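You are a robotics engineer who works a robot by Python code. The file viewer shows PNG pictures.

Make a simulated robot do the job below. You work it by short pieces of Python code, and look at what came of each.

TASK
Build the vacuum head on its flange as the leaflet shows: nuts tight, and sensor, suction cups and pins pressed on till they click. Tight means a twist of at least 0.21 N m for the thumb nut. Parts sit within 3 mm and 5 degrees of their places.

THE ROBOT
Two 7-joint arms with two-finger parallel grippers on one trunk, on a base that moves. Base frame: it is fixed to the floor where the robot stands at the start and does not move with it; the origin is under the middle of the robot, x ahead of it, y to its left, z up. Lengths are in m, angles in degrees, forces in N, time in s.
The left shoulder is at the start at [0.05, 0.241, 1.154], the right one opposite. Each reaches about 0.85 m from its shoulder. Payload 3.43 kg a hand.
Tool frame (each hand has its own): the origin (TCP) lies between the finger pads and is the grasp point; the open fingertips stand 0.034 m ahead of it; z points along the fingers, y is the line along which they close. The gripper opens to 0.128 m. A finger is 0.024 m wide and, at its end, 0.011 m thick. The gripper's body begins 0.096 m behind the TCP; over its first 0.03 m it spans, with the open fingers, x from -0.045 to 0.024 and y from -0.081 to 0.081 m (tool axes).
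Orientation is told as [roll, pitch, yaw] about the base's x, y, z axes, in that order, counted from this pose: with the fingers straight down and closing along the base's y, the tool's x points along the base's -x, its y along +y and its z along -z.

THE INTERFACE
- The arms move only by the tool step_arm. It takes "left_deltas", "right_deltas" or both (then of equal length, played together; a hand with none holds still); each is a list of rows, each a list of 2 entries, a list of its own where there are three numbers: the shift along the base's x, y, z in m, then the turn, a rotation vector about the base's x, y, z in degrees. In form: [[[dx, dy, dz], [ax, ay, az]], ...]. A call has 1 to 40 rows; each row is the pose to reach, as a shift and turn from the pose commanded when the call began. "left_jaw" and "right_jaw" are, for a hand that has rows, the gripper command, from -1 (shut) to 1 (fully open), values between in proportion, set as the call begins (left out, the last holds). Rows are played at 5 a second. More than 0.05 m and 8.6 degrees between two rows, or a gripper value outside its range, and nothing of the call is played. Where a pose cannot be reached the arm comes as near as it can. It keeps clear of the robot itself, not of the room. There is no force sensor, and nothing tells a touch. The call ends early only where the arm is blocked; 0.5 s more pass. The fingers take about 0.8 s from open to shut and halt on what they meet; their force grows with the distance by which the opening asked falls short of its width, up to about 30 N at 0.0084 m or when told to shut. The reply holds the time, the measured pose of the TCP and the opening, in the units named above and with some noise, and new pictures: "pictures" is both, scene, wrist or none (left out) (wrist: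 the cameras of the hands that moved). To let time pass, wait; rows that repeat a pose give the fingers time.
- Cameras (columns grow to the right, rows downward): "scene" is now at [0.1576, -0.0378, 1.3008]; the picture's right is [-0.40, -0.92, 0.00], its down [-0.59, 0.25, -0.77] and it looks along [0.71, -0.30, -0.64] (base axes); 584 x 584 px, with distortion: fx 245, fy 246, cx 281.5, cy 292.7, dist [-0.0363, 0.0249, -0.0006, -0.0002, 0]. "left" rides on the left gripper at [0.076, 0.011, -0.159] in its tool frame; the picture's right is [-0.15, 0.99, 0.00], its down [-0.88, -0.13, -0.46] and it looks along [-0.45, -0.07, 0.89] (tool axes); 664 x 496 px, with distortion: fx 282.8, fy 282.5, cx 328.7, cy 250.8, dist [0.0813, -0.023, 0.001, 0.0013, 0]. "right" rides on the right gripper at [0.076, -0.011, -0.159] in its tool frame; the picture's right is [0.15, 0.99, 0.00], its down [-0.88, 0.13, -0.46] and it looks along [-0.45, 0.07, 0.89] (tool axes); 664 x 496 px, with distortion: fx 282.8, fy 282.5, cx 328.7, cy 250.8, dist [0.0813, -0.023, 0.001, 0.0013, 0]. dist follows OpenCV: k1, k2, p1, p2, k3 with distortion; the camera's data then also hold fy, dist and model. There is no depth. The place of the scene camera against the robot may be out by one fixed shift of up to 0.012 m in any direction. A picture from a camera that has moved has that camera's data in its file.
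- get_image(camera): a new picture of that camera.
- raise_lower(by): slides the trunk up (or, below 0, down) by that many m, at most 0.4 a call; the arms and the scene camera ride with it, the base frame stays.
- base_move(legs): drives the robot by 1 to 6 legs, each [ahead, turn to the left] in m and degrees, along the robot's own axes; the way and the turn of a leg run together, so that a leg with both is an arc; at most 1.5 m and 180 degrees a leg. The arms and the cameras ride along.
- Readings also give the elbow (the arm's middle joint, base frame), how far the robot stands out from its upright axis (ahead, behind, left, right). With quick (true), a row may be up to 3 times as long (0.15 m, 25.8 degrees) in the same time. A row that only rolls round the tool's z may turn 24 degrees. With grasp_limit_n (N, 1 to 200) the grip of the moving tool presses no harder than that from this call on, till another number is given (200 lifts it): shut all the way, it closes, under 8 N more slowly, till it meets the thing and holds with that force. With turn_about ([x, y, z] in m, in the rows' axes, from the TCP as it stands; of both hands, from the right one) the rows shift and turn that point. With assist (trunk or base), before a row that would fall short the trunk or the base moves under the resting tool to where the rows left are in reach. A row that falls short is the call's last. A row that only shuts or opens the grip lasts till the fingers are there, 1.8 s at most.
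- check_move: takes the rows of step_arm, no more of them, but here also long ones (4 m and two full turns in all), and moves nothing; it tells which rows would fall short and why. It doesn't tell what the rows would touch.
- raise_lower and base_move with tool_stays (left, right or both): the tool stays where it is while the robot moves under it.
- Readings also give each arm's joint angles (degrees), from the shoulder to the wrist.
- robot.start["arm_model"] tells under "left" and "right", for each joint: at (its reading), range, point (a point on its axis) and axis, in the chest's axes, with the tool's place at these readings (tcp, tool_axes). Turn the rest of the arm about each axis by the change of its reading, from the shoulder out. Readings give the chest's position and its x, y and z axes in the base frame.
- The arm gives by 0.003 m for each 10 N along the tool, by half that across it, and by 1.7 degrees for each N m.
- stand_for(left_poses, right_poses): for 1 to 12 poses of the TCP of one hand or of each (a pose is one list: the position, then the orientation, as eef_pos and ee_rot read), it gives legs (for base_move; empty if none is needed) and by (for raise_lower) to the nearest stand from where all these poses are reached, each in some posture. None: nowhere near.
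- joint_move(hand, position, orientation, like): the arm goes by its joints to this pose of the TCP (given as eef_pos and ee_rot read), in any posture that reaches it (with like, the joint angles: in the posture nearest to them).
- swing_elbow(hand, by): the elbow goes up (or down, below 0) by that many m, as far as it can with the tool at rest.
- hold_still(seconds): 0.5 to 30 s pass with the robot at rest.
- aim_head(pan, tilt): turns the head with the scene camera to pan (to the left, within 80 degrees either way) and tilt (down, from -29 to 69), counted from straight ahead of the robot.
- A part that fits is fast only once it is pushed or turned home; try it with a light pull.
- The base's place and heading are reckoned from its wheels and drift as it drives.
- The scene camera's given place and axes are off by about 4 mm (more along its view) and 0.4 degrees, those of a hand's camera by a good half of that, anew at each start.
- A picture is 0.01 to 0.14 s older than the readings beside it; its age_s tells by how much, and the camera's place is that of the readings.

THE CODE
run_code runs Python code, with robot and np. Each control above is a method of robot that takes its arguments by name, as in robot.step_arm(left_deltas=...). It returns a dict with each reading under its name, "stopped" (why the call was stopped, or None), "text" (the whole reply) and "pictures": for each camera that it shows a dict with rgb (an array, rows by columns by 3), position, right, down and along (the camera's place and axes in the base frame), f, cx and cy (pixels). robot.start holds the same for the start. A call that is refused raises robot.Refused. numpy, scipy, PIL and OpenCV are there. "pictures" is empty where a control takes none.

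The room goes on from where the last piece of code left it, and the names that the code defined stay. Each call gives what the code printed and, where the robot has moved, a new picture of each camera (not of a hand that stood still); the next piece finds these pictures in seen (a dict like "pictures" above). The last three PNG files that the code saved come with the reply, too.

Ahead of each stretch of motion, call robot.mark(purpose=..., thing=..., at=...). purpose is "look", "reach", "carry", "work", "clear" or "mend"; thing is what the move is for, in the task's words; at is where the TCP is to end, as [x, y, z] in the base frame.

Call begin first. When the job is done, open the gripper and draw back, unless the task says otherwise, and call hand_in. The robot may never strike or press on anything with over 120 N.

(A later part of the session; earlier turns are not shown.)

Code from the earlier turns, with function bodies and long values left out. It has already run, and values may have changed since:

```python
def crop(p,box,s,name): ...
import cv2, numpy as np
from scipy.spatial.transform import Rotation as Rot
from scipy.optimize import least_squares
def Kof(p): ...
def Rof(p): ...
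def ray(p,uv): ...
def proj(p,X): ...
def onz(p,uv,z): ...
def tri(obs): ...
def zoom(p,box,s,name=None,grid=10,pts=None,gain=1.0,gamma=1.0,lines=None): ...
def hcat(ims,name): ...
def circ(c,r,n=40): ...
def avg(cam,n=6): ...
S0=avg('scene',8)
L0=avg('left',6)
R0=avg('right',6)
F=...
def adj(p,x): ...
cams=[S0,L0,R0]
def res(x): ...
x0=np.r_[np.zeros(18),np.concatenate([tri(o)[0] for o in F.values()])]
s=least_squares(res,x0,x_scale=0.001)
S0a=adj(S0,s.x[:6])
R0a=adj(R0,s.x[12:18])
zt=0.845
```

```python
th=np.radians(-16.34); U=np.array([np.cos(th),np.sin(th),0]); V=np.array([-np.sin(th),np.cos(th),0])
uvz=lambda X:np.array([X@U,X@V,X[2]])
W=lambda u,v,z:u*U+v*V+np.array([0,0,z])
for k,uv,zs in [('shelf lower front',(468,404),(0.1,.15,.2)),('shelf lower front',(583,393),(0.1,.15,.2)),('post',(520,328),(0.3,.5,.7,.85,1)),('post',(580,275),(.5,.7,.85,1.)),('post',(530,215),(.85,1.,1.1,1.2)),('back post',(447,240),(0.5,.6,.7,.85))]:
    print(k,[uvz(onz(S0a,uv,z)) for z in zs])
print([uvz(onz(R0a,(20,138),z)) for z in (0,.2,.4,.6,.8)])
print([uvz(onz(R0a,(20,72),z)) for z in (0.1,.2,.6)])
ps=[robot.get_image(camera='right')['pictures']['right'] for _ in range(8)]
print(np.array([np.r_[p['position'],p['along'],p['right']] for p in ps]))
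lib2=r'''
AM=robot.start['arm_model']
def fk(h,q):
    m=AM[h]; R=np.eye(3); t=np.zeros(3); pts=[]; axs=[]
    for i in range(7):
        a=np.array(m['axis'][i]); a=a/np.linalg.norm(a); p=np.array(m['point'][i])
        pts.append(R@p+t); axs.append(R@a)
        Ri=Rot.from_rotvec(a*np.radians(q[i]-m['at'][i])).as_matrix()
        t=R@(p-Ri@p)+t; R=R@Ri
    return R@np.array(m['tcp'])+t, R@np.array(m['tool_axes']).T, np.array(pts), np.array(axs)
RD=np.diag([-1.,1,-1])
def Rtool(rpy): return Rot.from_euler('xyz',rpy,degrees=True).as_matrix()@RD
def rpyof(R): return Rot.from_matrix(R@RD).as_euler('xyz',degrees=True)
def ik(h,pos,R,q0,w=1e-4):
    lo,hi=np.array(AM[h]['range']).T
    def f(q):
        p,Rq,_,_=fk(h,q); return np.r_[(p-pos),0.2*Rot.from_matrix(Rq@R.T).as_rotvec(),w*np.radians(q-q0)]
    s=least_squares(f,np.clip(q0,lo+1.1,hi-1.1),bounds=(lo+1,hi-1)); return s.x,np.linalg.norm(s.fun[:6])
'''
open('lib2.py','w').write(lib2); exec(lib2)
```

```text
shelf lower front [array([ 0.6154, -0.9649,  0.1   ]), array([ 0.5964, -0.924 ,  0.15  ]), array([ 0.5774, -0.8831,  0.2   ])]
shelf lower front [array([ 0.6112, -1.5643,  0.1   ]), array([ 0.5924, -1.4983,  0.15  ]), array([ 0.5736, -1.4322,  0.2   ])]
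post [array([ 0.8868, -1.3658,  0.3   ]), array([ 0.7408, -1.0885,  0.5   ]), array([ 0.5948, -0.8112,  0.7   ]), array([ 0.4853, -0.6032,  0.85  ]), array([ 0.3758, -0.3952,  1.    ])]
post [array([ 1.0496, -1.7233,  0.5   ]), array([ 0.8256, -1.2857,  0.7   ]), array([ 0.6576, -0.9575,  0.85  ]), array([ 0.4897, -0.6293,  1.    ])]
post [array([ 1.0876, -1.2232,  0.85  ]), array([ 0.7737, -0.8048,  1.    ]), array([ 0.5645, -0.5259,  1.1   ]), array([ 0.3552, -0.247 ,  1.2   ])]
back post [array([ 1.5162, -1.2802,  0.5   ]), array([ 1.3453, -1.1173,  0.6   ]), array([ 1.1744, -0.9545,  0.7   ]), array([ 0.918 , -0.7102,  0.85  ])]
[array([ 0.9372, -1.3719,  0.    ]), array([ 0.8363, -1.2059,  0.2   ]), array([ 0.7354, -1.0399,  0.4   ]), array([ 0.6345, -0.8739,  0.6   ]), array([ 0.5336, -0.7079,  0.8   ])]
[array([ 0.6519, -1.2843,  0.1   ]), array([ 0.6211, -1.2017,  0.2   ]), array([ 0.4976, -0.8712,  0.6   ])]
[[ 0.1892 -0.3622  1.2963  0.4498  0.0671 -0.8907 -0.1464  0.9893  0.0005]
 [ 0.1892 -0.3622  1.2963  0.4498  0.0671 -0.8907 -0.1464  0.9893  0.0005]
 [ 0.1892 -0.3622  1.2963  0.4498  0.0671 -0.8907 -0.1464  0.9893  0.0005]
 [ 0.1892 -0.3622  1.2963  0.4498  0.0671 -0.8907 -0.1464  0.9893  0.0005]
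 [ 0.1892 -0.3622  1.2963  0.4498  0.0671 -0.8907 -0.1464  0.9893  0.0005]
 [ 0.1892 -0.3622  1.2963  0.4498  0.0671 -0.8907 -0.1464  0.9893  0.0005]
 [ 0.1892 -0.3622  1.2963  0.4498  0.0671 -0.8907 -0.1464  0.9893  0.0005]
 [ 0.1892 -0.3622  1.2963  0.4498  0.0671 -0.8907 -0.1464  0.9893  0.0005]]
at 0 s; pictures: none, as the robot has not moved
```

```python
Lp=[[0.735,0.055,0.91,0,0,-30],[0.911,-0.042,0.882,0,0,-30],[0.92,-0.226,0.882,0,0,-40],[0.869,-0.275,0.882,0,0,-40],[0.568,-0.246,1.02,0,0,-40]]
Rp=[[0.379,-0.663,0.89,0,0,-30],[0.574,-0.722,0.882,0,0,-30],[0.503,-0.652,0.882,0,0,-30],[0.40,-0.42,0.91,0,0,-16],[0.568,-0.246,1.02,0,0,-10],[0.67,-0.2,1.05,0,0,0],[0.46,-0.21,1.05,0,0,0]]
print(robot.stand_for(left_poses=Lp,right_poses=Rp))
for u0,v0,rel in [(0.235,-0.09,-18),(0.225,-0.09,-20),(0.235,-0.10,-20)]:
    b=W(u0,v0,0); h=th+np.radians(rel); Rz=Rot.from_euler('z',h).as_matrix()
    ls=b+Rz@[0.05,0.241,1.154]; rs=b+Rz@[0.05,-0.241,1.154]
    print(b,np.degrees(np.arctan2(b[1],b[0])),np.degrees(h),[round(np.linalg.norm(np.array(p[:3])+[0,0,.236]-ls),3) for p in Lp],[round(np.linalg.norm(np.array(p[:3])+[0,0,.236]-rs),3) for p in Rp])
```

```text
{'stopped': None, 'text': 'legs: None\nby: None', 'legs': None, 'by': None, 'pictures': {}}
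[ 0.2002 -0.1525  0.    ] -37.295776730632184 -34.34 [np.float64(0.36), np.float64(0.538), np.float64(0.596), np.float64(0.574), np.float64(0.341)] [np.float64(0.395), np.float64(0.581), np.float64(0.483), np.float64(0.297), np.float64(0.492), np.float64(0.607), np.float64(0.415)]
[ 0.1906 -0.1497  0.    ] -38.14140948635181 -36.34 [np.float64(0.364), np.float64(0.542), np.float64(0.598), np.float64(0.575), np.float64(0.341)] [np.float64(0.411), np.float64(0.599), np.float64(0.501), np.float64(0.316), np.float64(0.507), np.float64(0.621), np.float64(0.427)]
[ 0.1974 -0.1621  0.    ] -39.391300916473035 -36.34 [np.float64(0.359), np.float64(0.534), np.float64(0.587), np.float64(0.563), np.float64(0.328)] [np.float64(0.398), np.float64(0.586), np.float64(0.489), np.float64(0.307), np.float64(0.504), np.float64(0.619), np.float64(0.426)]
at 0 s; pictures: scene
```

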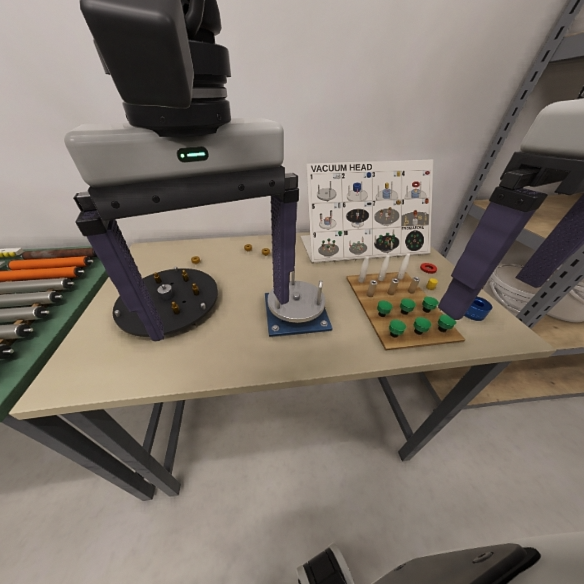

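```python
robot.mark(purpose='reach',thing='blue housing (drive up to the table)',at=[0.33,-0.54,1.137])
r=robot.base_move(legs=[[0,-42],[0.232,22]]); print(r['text'])
```

```text
time: 4.0
left_eef_pos: [0.5316, -0.3005, 1.1296]
left_ee_rot: [-0.1, -0.1, -19.8]
left_gripper_width: 0.1279
left_joint angles: [138.6, 0.6, -108.3, 82.9, -39.4, 83.8, -108.8]
left_elbow: [0.5225, 0.0022, 1.3836]
right_eef_pos: [0.3329, -0.5445, 1.1367]
right_ee_rot: [0.0, 0.0, -20.0]
right_gripper_width: 0.1279
right_joint angles: [4.5, 107.0, 34.6, 122.8, -52.2, 110.5, -135.3]
right_elbow: [0.076, -0.6436, 1.2569]
trunk travel left (down, up): [-0.325, 0.076]
robot x, y, heading: [0.203, -0.1255, -19.5]
stands out: [0.414, 0.28, 0.298, 0.605]
chest position: [0.2018, -0.1221, 1.1536]
chest axes: [[0.9404, -0.3399, -0.0004], [0.3399, 0.9404, -0.0001], [0.0004, 0.0, 1.0]]
head pan, tilt: [-23.3, 39.7]
at 4 s; pictures: scene, right, left
```

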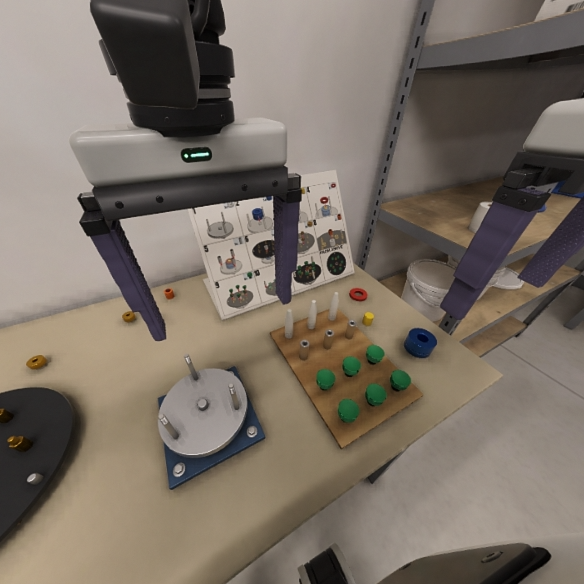

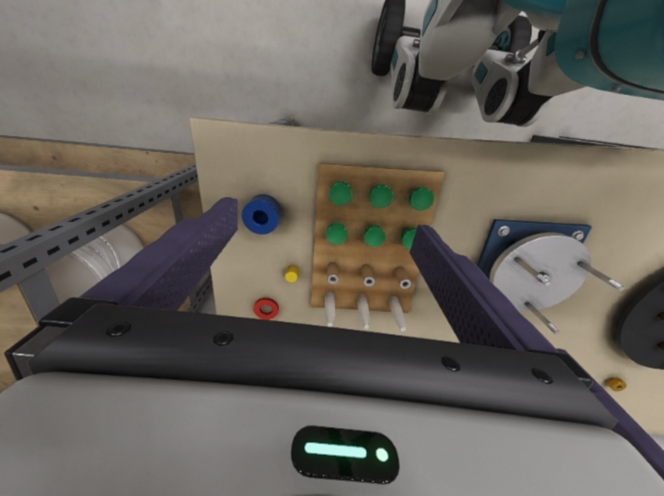

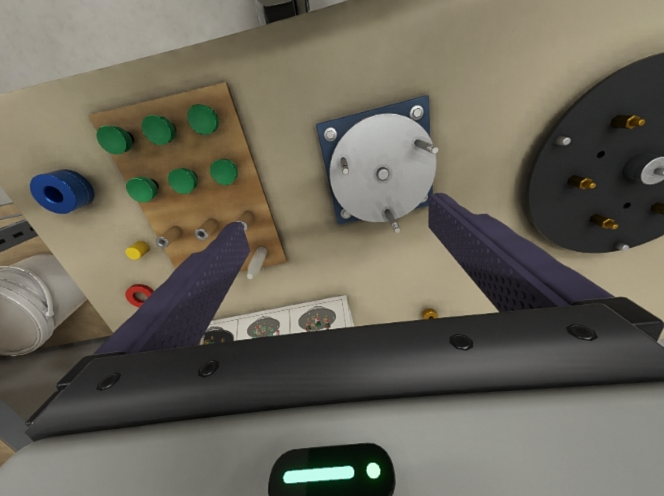

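```python
last=r
S1=avg('scene',8); L1=avg('left',8); R1=avg('right',8)
print(R1['position'],r['pictures']['right']['position'],L1['position'],S1['position'])
zoom(L1,(300,85,460,245),7.5,'a.png')
zoom(R1,(470,205,630,345),8,'b.png')
zoom(S1,(145,345,285,495),8,'c.png')
```

```text
Traceback (most recent call last):
  File "code10", line 4, in <module>
    print(R1['position'],r['pictures']['right']['position'],L1['position'],S1['position'])
                         ~~~~~~~~~~~~~^^^^^^^^^
KeyError: 'right'
at 4 s; pictures: none, as the robot has not moved
```

```python
zoom(L1,(20,70,300,320),4.5,'a.png')
zoom(R1,(230,155,450,340),6,'b.png')
zoom(S1,(260,275,450,455),6.5,'c.png')
```

```text
at 4 s; pictures: a.png, b.png, c.png
```

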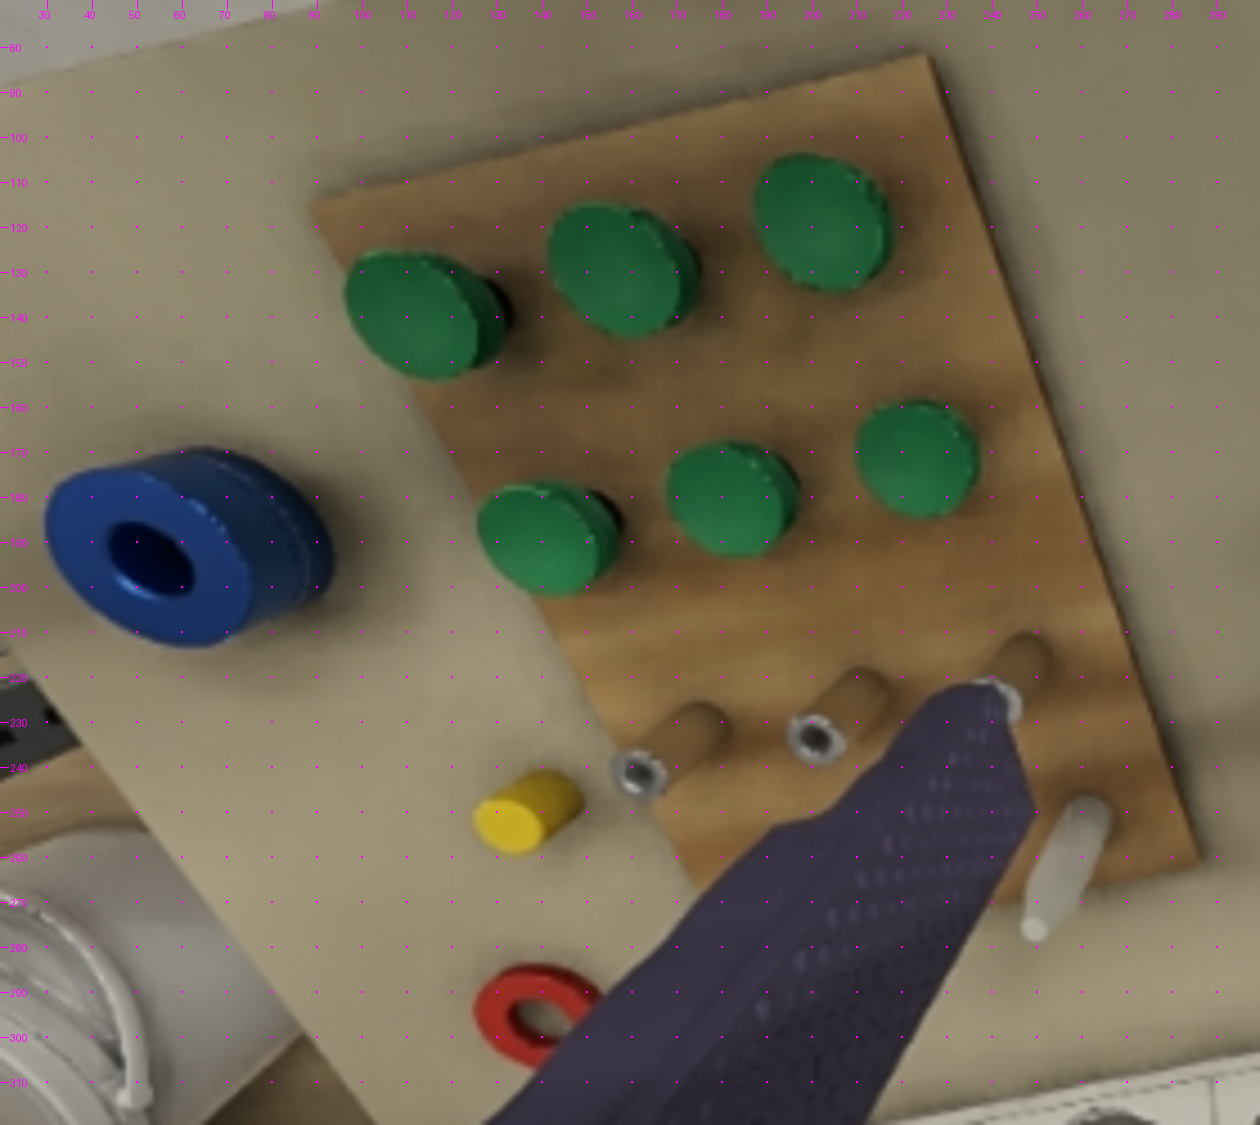

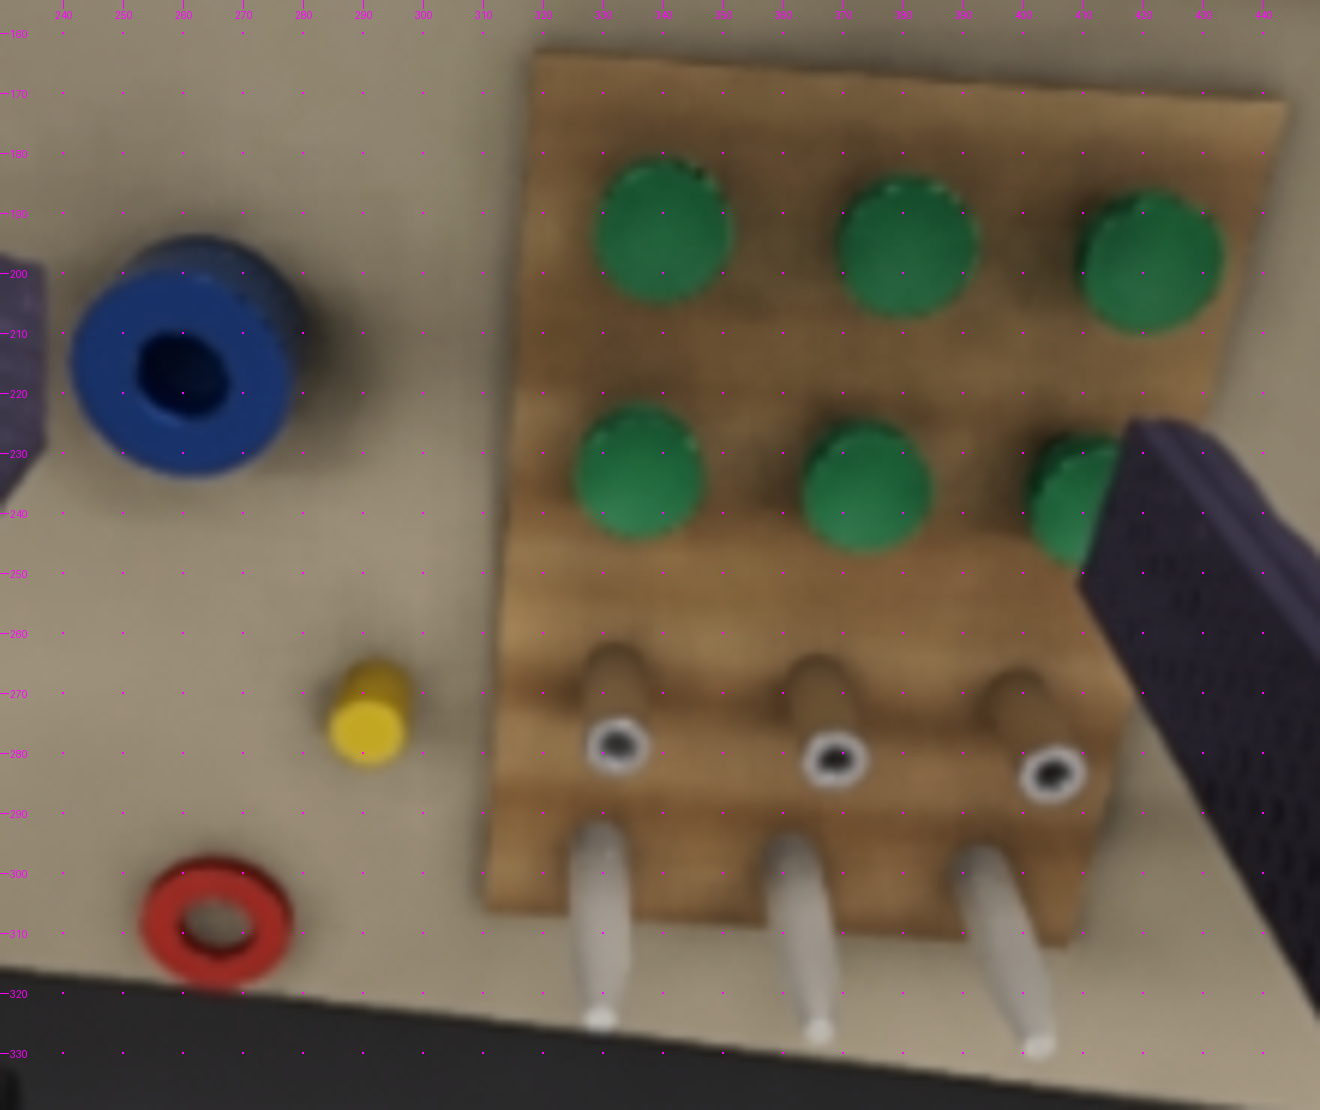

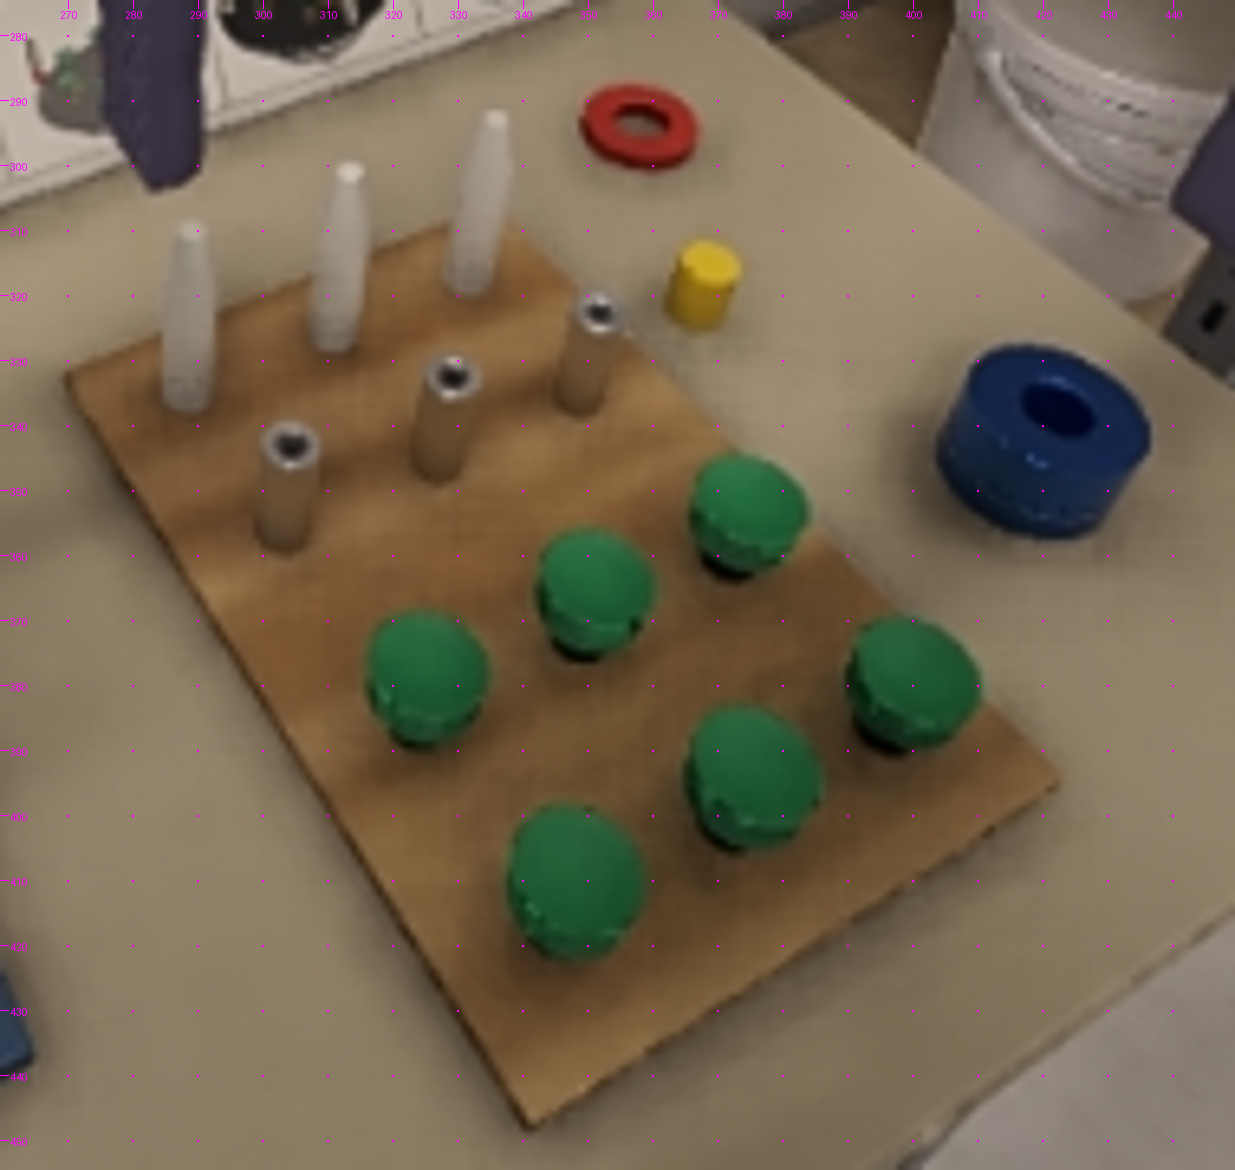

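```python
print(R1['position'],L1['position'],S1['position'])
zoom(L1,(300,85,460,245),7.5,'a.png')
zoom(R1,(470,205,630,345),8,'b.png')
zoom(S1,(145,345,285,495),8,'c.png')
```

```text
[ 0.2588 -0.529   1.2954] [ 0.4627 -0.2641  1.2892] [ 0.3381 -0.2124  1.3008]
at 4 s; pictures: a.png, b.png, c.png
```

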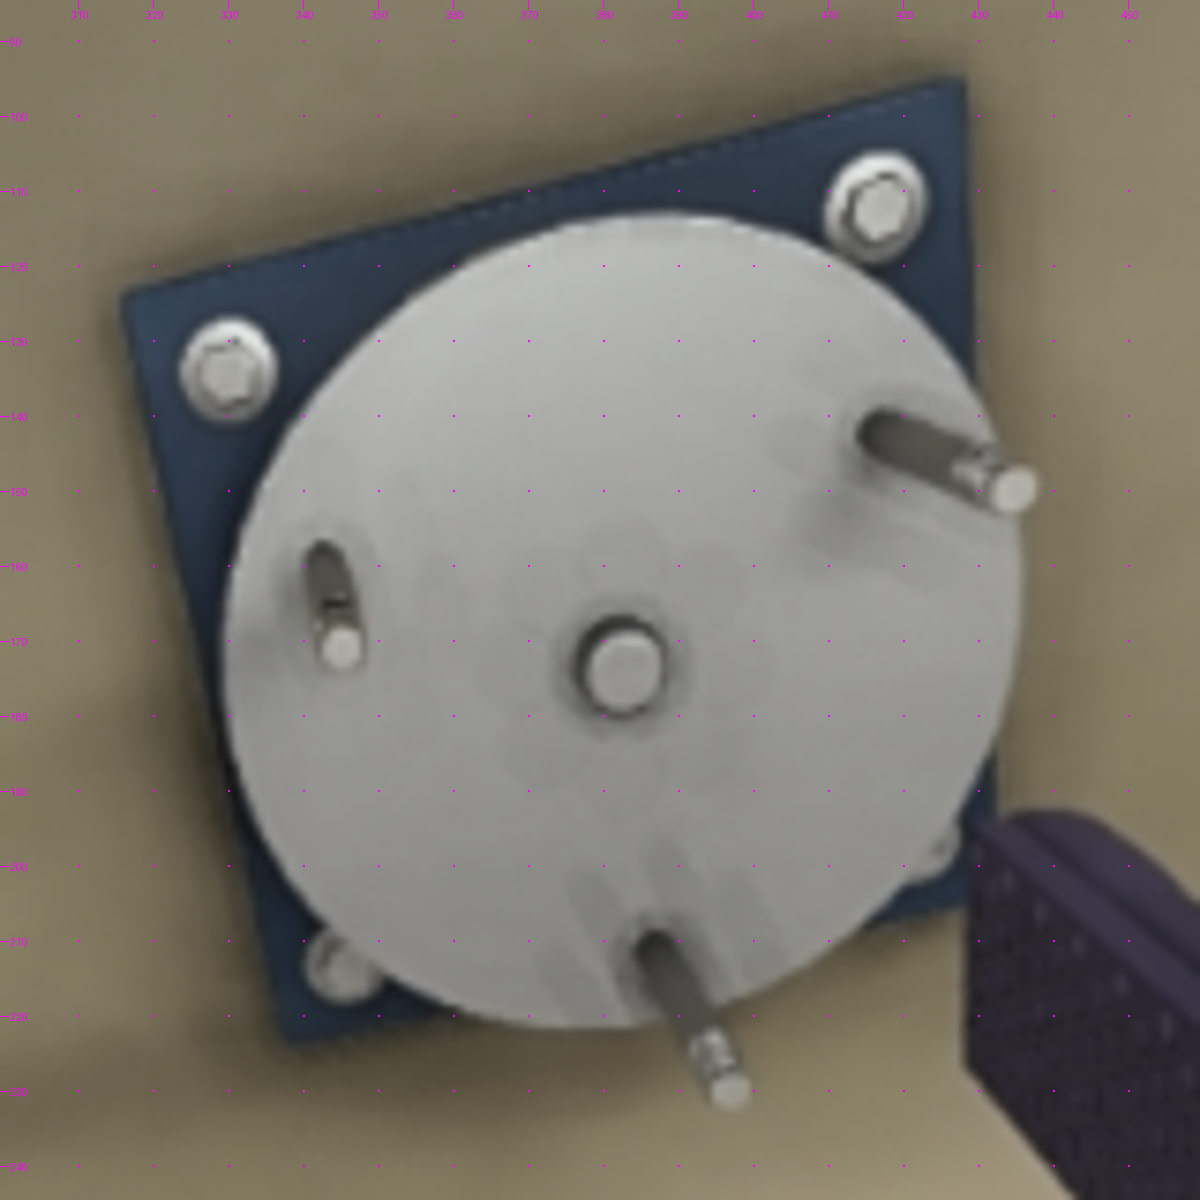

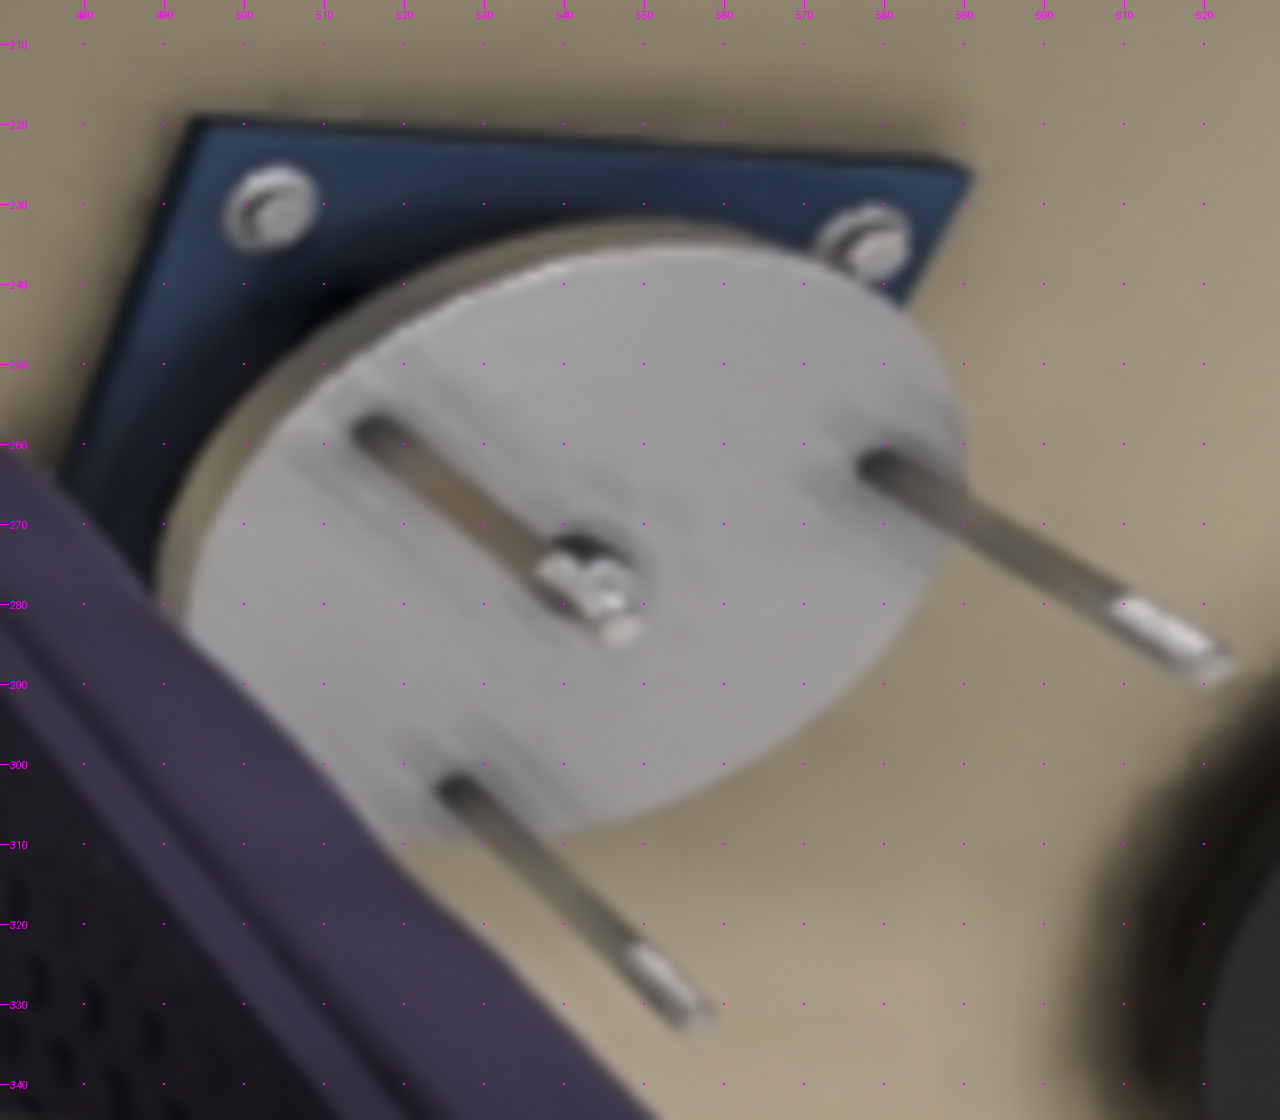

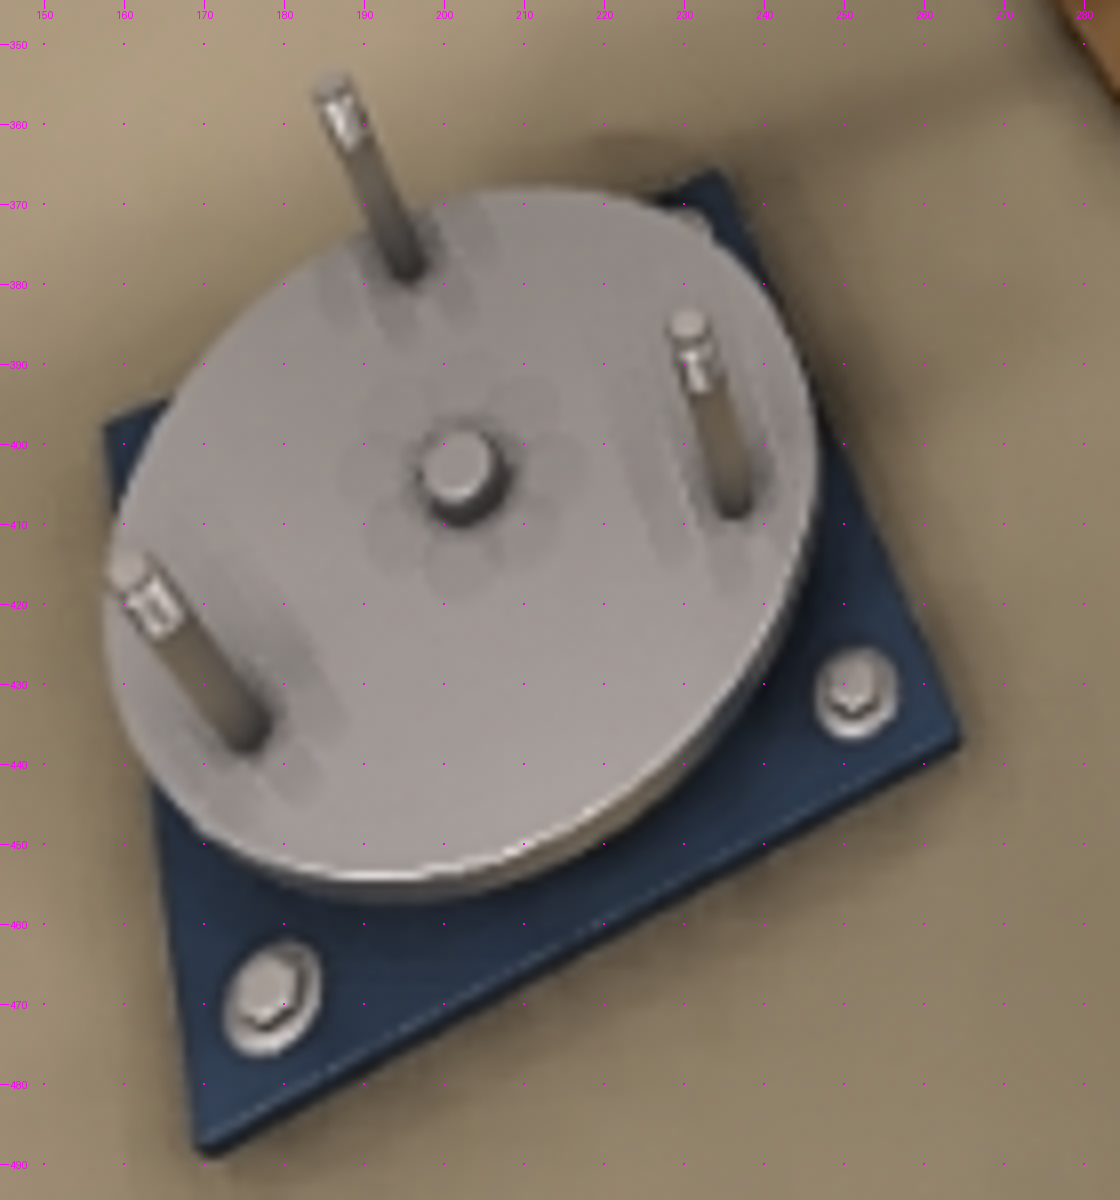

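```python
lib3=r'''
from scipy.sparse import lil_matrix
PIC={}; OBS=[]; CONS=[]; TOBS=[]
SOL={'mount':{c:np.zeros(6) for c in ('left','right','scene')},'shift':np.zeros(3),'stand':{},'pn':{},'pt':{}}
REF=[1]
def addpic(name,p,cam,stand,head=0.): PIC[name]=dict(p=p,cam=cam,stand=stand,head=head)
def ob(name,box,s,d,sig=0.35):
    for k,(X,Y) in d.items(): OBS.append((name,k,np.array([box[0]+X/s-.5,box[1]+Y/s-.5]),sig))
def obp(name,d,sig=0.35):
    for k,uv in d.items(): OBS.append((name,k,np.array(uv,float),sig))
def cam_of(name,S=None,toref=True):
    S=S or SOL; e=PIC[name]; p=e['p']
    if 'R' not in e: e['R']=Rof(p)
    R=e['R']; m=S['mount'][e['cam']]; n=S['pn'].get(name,np.zeros(6))
    pos=p['position']+R@m[:3]+n[:3]; R=cv2.Rodrigues(n[3:].copy())[0]@R@cv2.Rodrigues(m[3:].copy())[0]
    if e['cam']=='scene': pos=pos+cv2.Rodrigues(np.array([0,0,np.radians(e['head'])]))[0]@S['shift']
    if toref and e['stand']!=REF[0]:
        t=S['stand'].get(e['stand'],np.zeros(3)); Rz=cv2.Rodrigues(np.array([0,0,t[2]]))[0]; pos=Rz@pos+[t[0],t[1],0]; R=Rz@R
    q=dict(p); q['position']=pos; q['right'],q['down'],q['along']=R[:,0],R[:,1],R[:,2]; return q
def fixp(p,cam,head=0.):
    PIC['_t']=dict(p=p,cam=cam,stand=REF[0],head=head); q=cam_of('_t'); del PIC['_t']; return q
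# nominal mounts in tool frame
MN={}
def toolcam(h,p,S=None):
    S=S or SOL; m=S['mount'][h]; t,R=MN[h]
    q=dict(p); Rr=R@cv2.Rodrigues(m[3:].copy())[0]; q['position']=t+R@m[:3]; q['right'],q['down'],q['along']=Rr[:,0],Rr[:,1],Rr[:,2]; return q
def solve(verbose=True,thr=1.0):
    names=sorted({o[0] for o in OBS}); pts=sorted({o[1] for o in OBS})
    stands=sorted({PIC[n]['stand'] for n in names}-{REF[0]})
    for k in pts:
        if k not in SOL['pt']:
            oo=[(cam_of(o[0]),o[2]) for o in OBS if o[1]==k]
            SOL['pt'][k]=tri(oo)[0] if len(oo)>1 else onz(oo[0][0],oo[0][1],0.9)
    cams=['left','right','scene']
    x0=np.concatenate([SOL['mount'][c] for c in cams]+[SOL['shift']]+[SOL['stand'].get(s,np.zeros(3)) for s in stands]+[SOL['pn'].get(n,np.zeros(6)) for n in names]+[SOL['pt'][k] for k in pts])
    def unpack(x):
        S={'mount':{c:x[6*i:6*i+6] for i,c in enumerate(cams)},'shift':x[18:21]}; i=21
        S['stand']={s:x[i+3*j:i+3*j+3] for j,s in enumerate(stands)}; i+=3*len(stands)
        S['pn']={n:x[i+6*j:i+6*j+6] for j,n in enumerate(names)}; i+=6*len(names)
        S['pt']={k:x[i+3*j:i+3*j+3] for j,k in enumerate(pts)}; return S
    by={n:[o for o in OBS if o[0]==n] for n in names}
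    UV={n:np.array([o[2] for o in by[n]]) for n in names}; SG={n:np.array([o[3] for o in by[n]])[:,None] for n in names}
    def f(x):
        S=unpack(x); out=[]
        for n in names:
            e=(proj(cam_of(n,S),np.array([S['pt'][o[1]] for o in by[n]]))-UV[n])/SG[n]
            out.append((np.sign(e)*np.sqrt(8*(np.sqrt(1+e*e/4)-1))).ravel())
        for n in names:
            sp,sr=PIC[n].get('sig',(0.0004,0.06)); out+= [S['pn'][n][:3]/sp,S['pn'][n][3:]/np.radians(sr)]
        for c in cams:
            k=1 if c=='scene' else .55
            out+=[S['mount'][c][:3]/(k*np.array([.003,.003,.005])),S['mount'][c][3:]/np.radians(.3*k)]
        out.append(S['shift']/0.006)
        for s in stands: out.append(S['stand'][s]/[.03,.03,.05])
        for c in CONS: out.append(np.atleast_1d(c(S['pt'])))
        for c in TOBS: out.append(np.atleast_1d(c(S)))
        return np.concatenate(out)
    s=least_squares(f,x0,x_scale=0.001,method='trf',max_nfev=12,diff_step=None)
    S=unpack(s.x.copy()); 
    for k in ('mount','stand','pn','pt'): SOL[k].update(S[k])
    SOL['shift']=S['shift']
    C=np.linalg.pinv(s.jac.T@s.jac); SOL['sd']=unpack(np.sqrt(np.diag(C)))
    if verbose:
        print('cost',round(2*s.cost,1),'dof',len(s.fun)-len(s.x))
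        for c in cams: print(c,(S['mount'][c][:3]*1e3).round(2),np.degrees(S['mount'][c][3:]).round(3),'sd',(SOL['sd']['mount'][c][:3]*1e3).round(2))
        print('shift',S['shift']*1e3,'stand',S['stand'])
        for o in OBS:
            e=proj(cam_of(o[0]),SOL['pt'][o[1]])-o[2]
            if np.abs(e).max()>thr: print('  resid',o[0],o[1],e.round(1))
    return s
def show(keys=None):
    for k in (keys or SOL['pt']): print(k,SOL['pt'][k],(SOL['sd']['pt'][k]*1e3).round(2) if k in SOL['sd']['pt'] else '')
def samez(keys,sig=0.0003): CONS.append(lambda P,keys=keys,sig=sig:[(P[a][2]-P[keys[0]][2])/sig for a in keys[1:]])
def samexy(a,b,sig=0.0002): CONS.append(lambda P,a=a,b=b:(P[a][:2]-P[b][:2])/sig)
'''
open('lib3.py','w').write(lib3); exec(lib3)
addpic('S0',S0,'scene',0,0);addpic('L0',L0,'left',0);addpic('R0',R0,'right',0)
addpic('S1',S1,'scene',1,-20);addpic('L1',L1,'left',1);addpic('R1',R1,'right',1)
for rr,pp in [(robot.start,robot.start['pictures']),(last,{'left':L1,'right':R1})]:
  for h in ('left','right'):
    Rt=Rtool(rr[h+'_ee_rot']); p=pp[h]
    print(h,Rt.T@(p['position']-rr[h+'_eef_pos']),(Rt.T@Rof(p)).T.ravel(),rr[h+'_eef_pos'],rr[h+'_ee_rot'])
print(seen['right']['position'],seen['left']['position'])
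hcat([zoom(R1,(205,185,255,245),12,gamma=.7),zoom(R1,(400,210,450,270),12,gamma=.7)],'a.png')
hcat([zoom(L0,(210,210,260,270),12,gamma=.7),zoom(L1,(415,180,465,240),12,gamma=.7)],'b.png')
zoom(L1,(520,45,664,265),6,'c.png',gamma=.7)
```

```text
left [ 0.0764  0.0105 -0.1589] [-0.1467  0.9892 -0.0016 -0.8812 -0.1314 -0.4541 -0.4494 -0.0652  0.8909] [0.3684, -0.0546, 1.1304] [-0.1, -0.1, 0.1]
right [ 0.0779 -0.0119 -0.159 ] [ 0.1464  0.9892 -0.0005 -0.8811  0.1302 -0.4548 -0.4498  0.0671  0.8906] [0.2671, -0.3503, 1.1373] [0.0, 0.0, 0.0]
left [ 0.0769  0.0106 -0.1598] [-0.1458  0.9893  0.0007 -0.8812 -0.1296 -0.4546 -0.4496 -0.0669  0.8907] [0.5316, -0.3005, 1.1296] [-0.1, -0.1, -19.8]
right [ 0.0749 -0.0108 -0.1587] [ 0.1491  0.9888 -0.0002 -0.8801  0.1326 -0.4559 -0.4507  0.0682  0.8901] [0.3329, -0.5445, 1.1367] [0.0, 0.0, -20.0]
[ 0.2588 -0.529   1.2954] [ 0.4627 -0.2641  1.2892]
at 4 s; pictures: a.png, b.png, c.png
```

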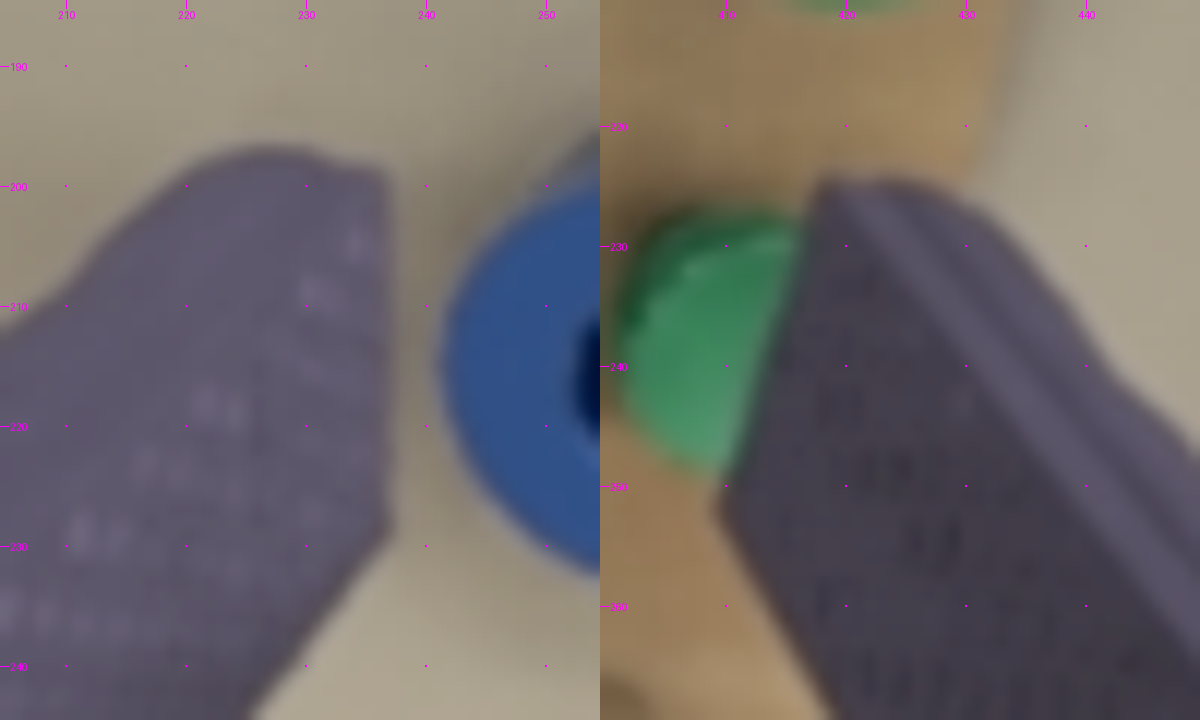

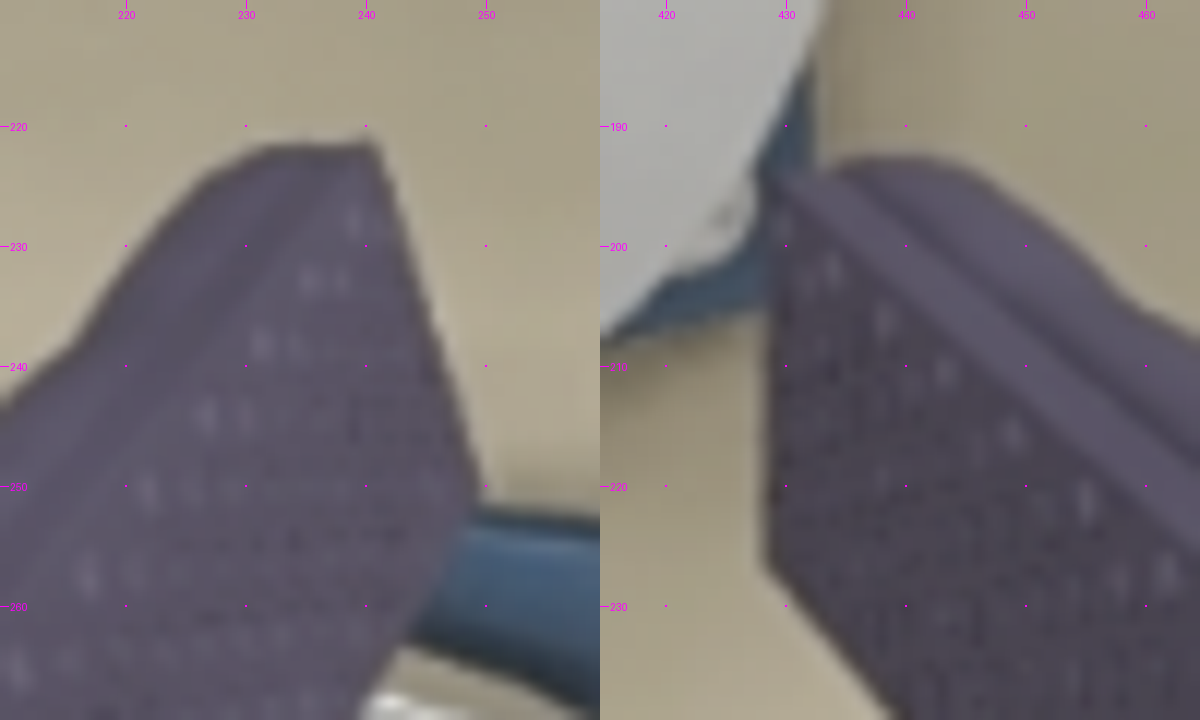

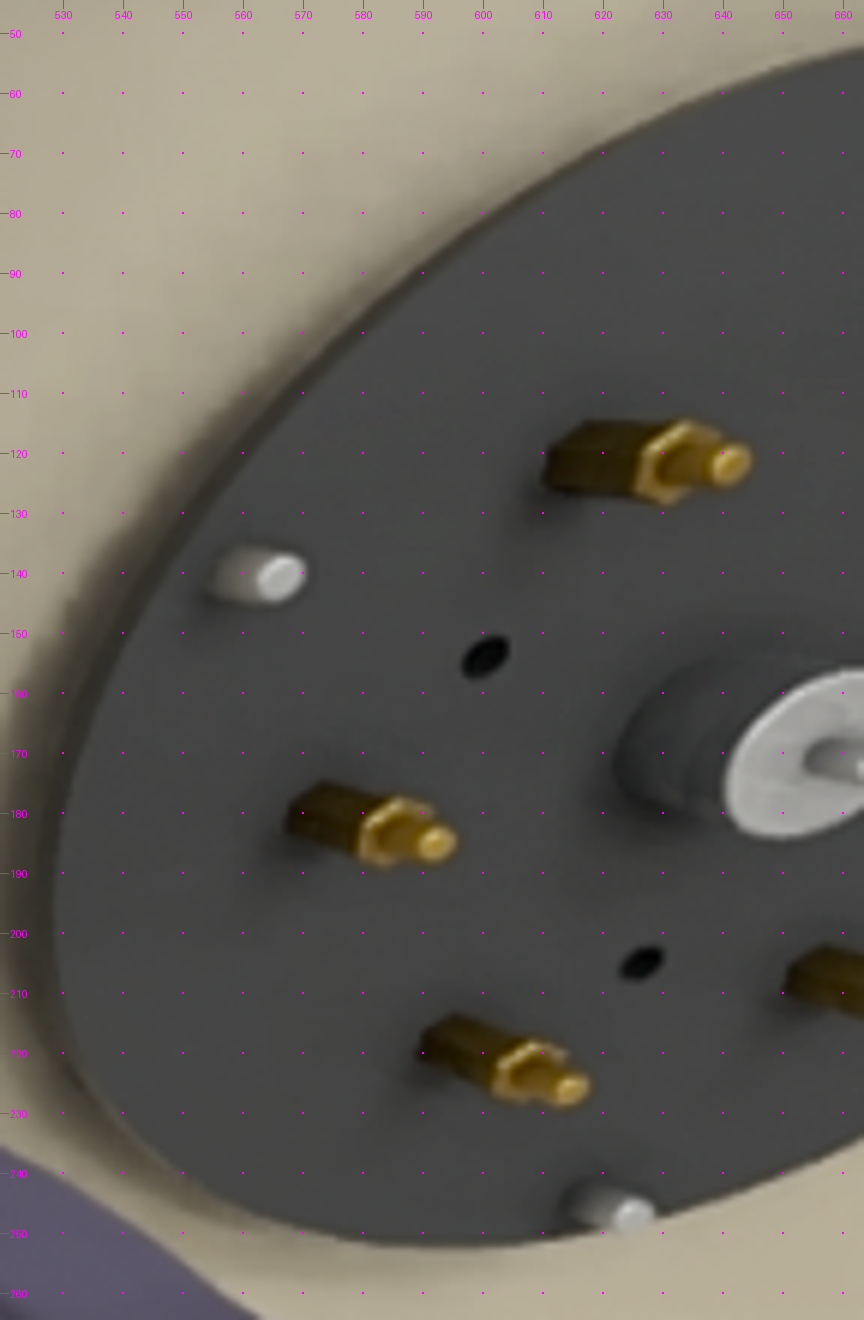

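```python
def mkmount(sg,yaw=8.45,tilt=27.08,rad=0.0772,z=-0.159):
    a=np.radians(yaw*sg); t=np.radians(tilt); Rz=Rot.from_euler('z',a).as_matrix()
    R=Rz@np.array([[0,1,0],[-np.cos(t),0,-np.sin(t)],[-np.sin(t),0,np.cos(t)]]).T
    return Rz@[rad,0,0]+[0,0,z],R
MN['left']=mkmount(1); MN['right']=mkmount(-1); print(MN)
FT={'right':[(236.9,198.7),(237.2,228.8),(417.9,224.4),(409.1,251.9)],'left':[(240.7,221.3),(249.8,250.8),(428.3,193.5),(428.1,226.6)]}
CAMP={'left':L1,'right':R1}
for h in FT: print(h,onz(toolcam(h,CAMP[h]),FT[h],0.034)*1000)
OBS.clear(); CONS.clear()
nm={id(S0):'S0',id(L0):'L0',id(R0):'R0'}
for k,o in F.items():
    for p,uv in o: obp(nm[id(p)],{k:uv},0.5)
ob('L1',(300,85),7.5,{'boss':(622,668),'stA':(341,647),'stB':(1014,489),'stC':(730,1090),'boltR':(226,371),'boltL':(879,207)})
ob('L1',(300,85),7.5,{'base_FR':(121,297),'base_FL':(965,76),'stA0':(324,560),'stB0':(880,430),'stC0':(655,948)},0.6)
ob('R1',(470,205),8,{'stA':(617,629),'stB':(1211,666),'stC':(697,1016),'boltR':(281,211),'boltL':(879,247)})
ob('R1',(470,205),8,{'base_FR':(200,124),'base_FL':(973,172),'stA0':(375,432),'stB0':(880,465),'stC0':(456,789)},0.6)
ob('S1',(145,345),8,{'stA':(687,324),'stB':(130,570),'stC':(331,88),'boss':(457,460),'boltR':(853,683),'boltL':(264,990)})
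ob('S1',(145,345),8,{'base_FR':(962,735),'base_FL':(196,1146),'stA0':(734,502),'stB0':(247,735),'stC0':(408,268)},0.6)
ob('L1',(20,70),4.5,{'sp2':(816,739),'sp3':(640,774),'pin1':(1034,929),'yel':(508,826),'blue':(150,557),'cup3':(411,315),'cup2':(615,271),'cup1':(819,223),'cup4':(916,460),'cup5':(727,500),'cup6':(541,540),'board_FL':(927,56),'board_FR':(309,204)},0.5)
ob('R1',(230,155),6,{'sp1':(1052,774),'sp2':(835,759),'sp3':(618,746),'pin1':(1039,1046),'pin2':(818,1031),'pin3':(600,1019),'yel':(367,733),'blue':(183,374),'ring':(215,927),'cup3':(663,235),'cup2':(909,250),'cup1':(1153,265),'cup5':(868,493),'cup6':(640,478),'board_FL':(1287,102),'board_FR':(534,52)},0.45)
ob('S1',(260,275),6.5,{'sp1':(291,445),'sp2':(453,376),'sp3':(599,313),'pin1':(191,230),'pin2':(350,172),'pin3':(496,119),'yel':(709,261),'blue':(1058,409),'ring':(641,121),'cup1':(576,868),'cup2':(755,762),'cup3':(916,671),'cup4':(428,662),'cup5':(597,576),'cup6':(750,499),'board_FL':(529,1125),'board_FR':(1058,781)},0.45)
samez(['board_FL','board_FR']);samez(['base_FL','base_FR']);samez(['boltL','boltR']);samez(['sp1','sp2','sp3']);samez(['pin1','pin2','pin3']);samez(['cup%d'%i for i in range(1,7)]);samez(['stA','stB','stC'],1e-4);samez(['stA0','stB0','stC0'],1e-4)
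for k in 'ABC': samexy('st'+k,'st'+k+'0')
def cstud(P):
    c=(P['stA']+P['stB']+P['stC'])/3; d=[np.linalg.norm(P[a]-P[b]) for a,b in (('stA','stB'),('stB','stC'),('stC','stA'))]
    return np.r_[(P['boss']-c)[:2],d[0]-d[1],d[1]-d[2]]/1e-4
CONS.append(cstud)
s=solve(); show()
```

```text
{'left': (array([ 0.0764,  0.0113, -0.159 ]), array([[-0.1469, -0.8807, -0.4503],
       [ 0.9891, -0.1308, -0.0669],
       [ 0.    , -0.4552,  0.8904]])), 'right': (array([ 0.0764, -0.0113, -0.159 ]), array([[ 0.1469, -0.8807, -0.4503],
       [ 0.9891,  0.1308,  0.0669],
       [ 0.    , -0.4552,  0.8904]]))}
right [[  9.6456 -65.911   34.    ]
 [-13.1597 -65.764   34.    ]
 [  9.5753  63.9527  34.    ]
 [-13.1525  63.916   34.    ]]
left [[ 11.8317 -62.5529  34.    ]
 [-12.3847 -62.6703  34.    ]
 [ 12.4871  70.924   34.    ]
 [-12.2663  71.1786  34.    ]]
cost 82.8 dof 176
left [-0.42  0.73  3.02] [-0.233 -0.077 -0.018] sd [1.6  1.31 1.94]
right [ 0.58 -0.57 -4.02] [-0.115  0.09   0.013] sd [1.59 1.36 1.98]
scene [-0.78  0.84  2.81] [-0.254 -0.359  0.061] sd [2.71 2.71 3.94]
shift [ 2.0266  2.621  -5.195 ] stand {0: array([ 0.0018, -0.0007,  0.0056])}
base_FL [ 0.5191 -0.1499  0.8542] [2.08 2.36 3.94]
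base_FR [ 0.4785 -0.2953  0.8542] [1.84 1.61 3.93]
blue [ 0.3865 -0.6627  0.883 ] [1.68 2.72 3.88]
board_FL [ 0.382  -0.3738  0.8526] [1.6  1.41 3.91]
board_FR [ 0.3305 -0.5585  0.8528] [1.65 1.98 3.92]
boltL [ 0.5298 -0.1703  0.8617] [2.09 2.22 3.9 ]
boltR [ 0.4979 -0.2836  0.8618] [1.9  1.64 3.89]
boss [ 0.5708 -0.2429  0.9049] [2.21 1.79 3.62]
cup1 [ 0.406  -0.4175  0.8875] [1.59 1.4  3.62]
cup2 [ 0.3899 -0.4759  0.8875] [1.59 1.56 3.62]
cup3 [ 0.3732 -0.5343  0.8876] [1.6  1.81 3.63]
cup4 [ 0.4695 -0.4355  0.8876] [1.79 1.48 3.63]
cup5 [ 0.453  -0.4935  0.8875] [1.73 1.63 3.62]
cup6 [ 0.4367 -0.5518  0.8875] [1.71 1.92 3.63]
pin1 [ 0.6055 -0.4735  0.9365] [2.48 1.63 3.37]
pin2 [ 0.5892 -0.532   0.9365] [2.42 1.88 3.37]
pin3 [ 0.5728 -0.5902  0.9365] [2.35 2.2  3.37]
ring [ 0.5805 -0.7194  0.8556] [3.02 3.48 4.73]
sp1 [ 0.5426 -0.4559  0.9004] [2.14 1.54 3.58]
sp2 [ 0.526  -0.5141  0.9004] [2.04 1.75 3.58]
sp3 [ 0.5096 -0.5722  0.9003] [1.98 2.06 3.59]
stA [ 0.531  -0.2819  0.9639] [1.98 1.6  3.19]
stA0 [ 0.5309 -0.2818  0.8952] [1.99 1.61 3.69]
stB [ 0.5569 -0.1889  0.9639] [2.15 2.09 3.19]
stB0 [ 0.5569 -0.1889  0.8952] [2.16 2.1  3.69]
stC [ 0.6244 -0.2579  0.9638] [2.54 1.74 3.19]
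stC0 [ 0.6244 -0.2579  0.8952] [2.55 1.75 3.69]
yel [ 0.5067 -0.6465  0.8754] [2.08 2.66 4.  ]
at 4 s; pictures: none, as the robot has not moved
```

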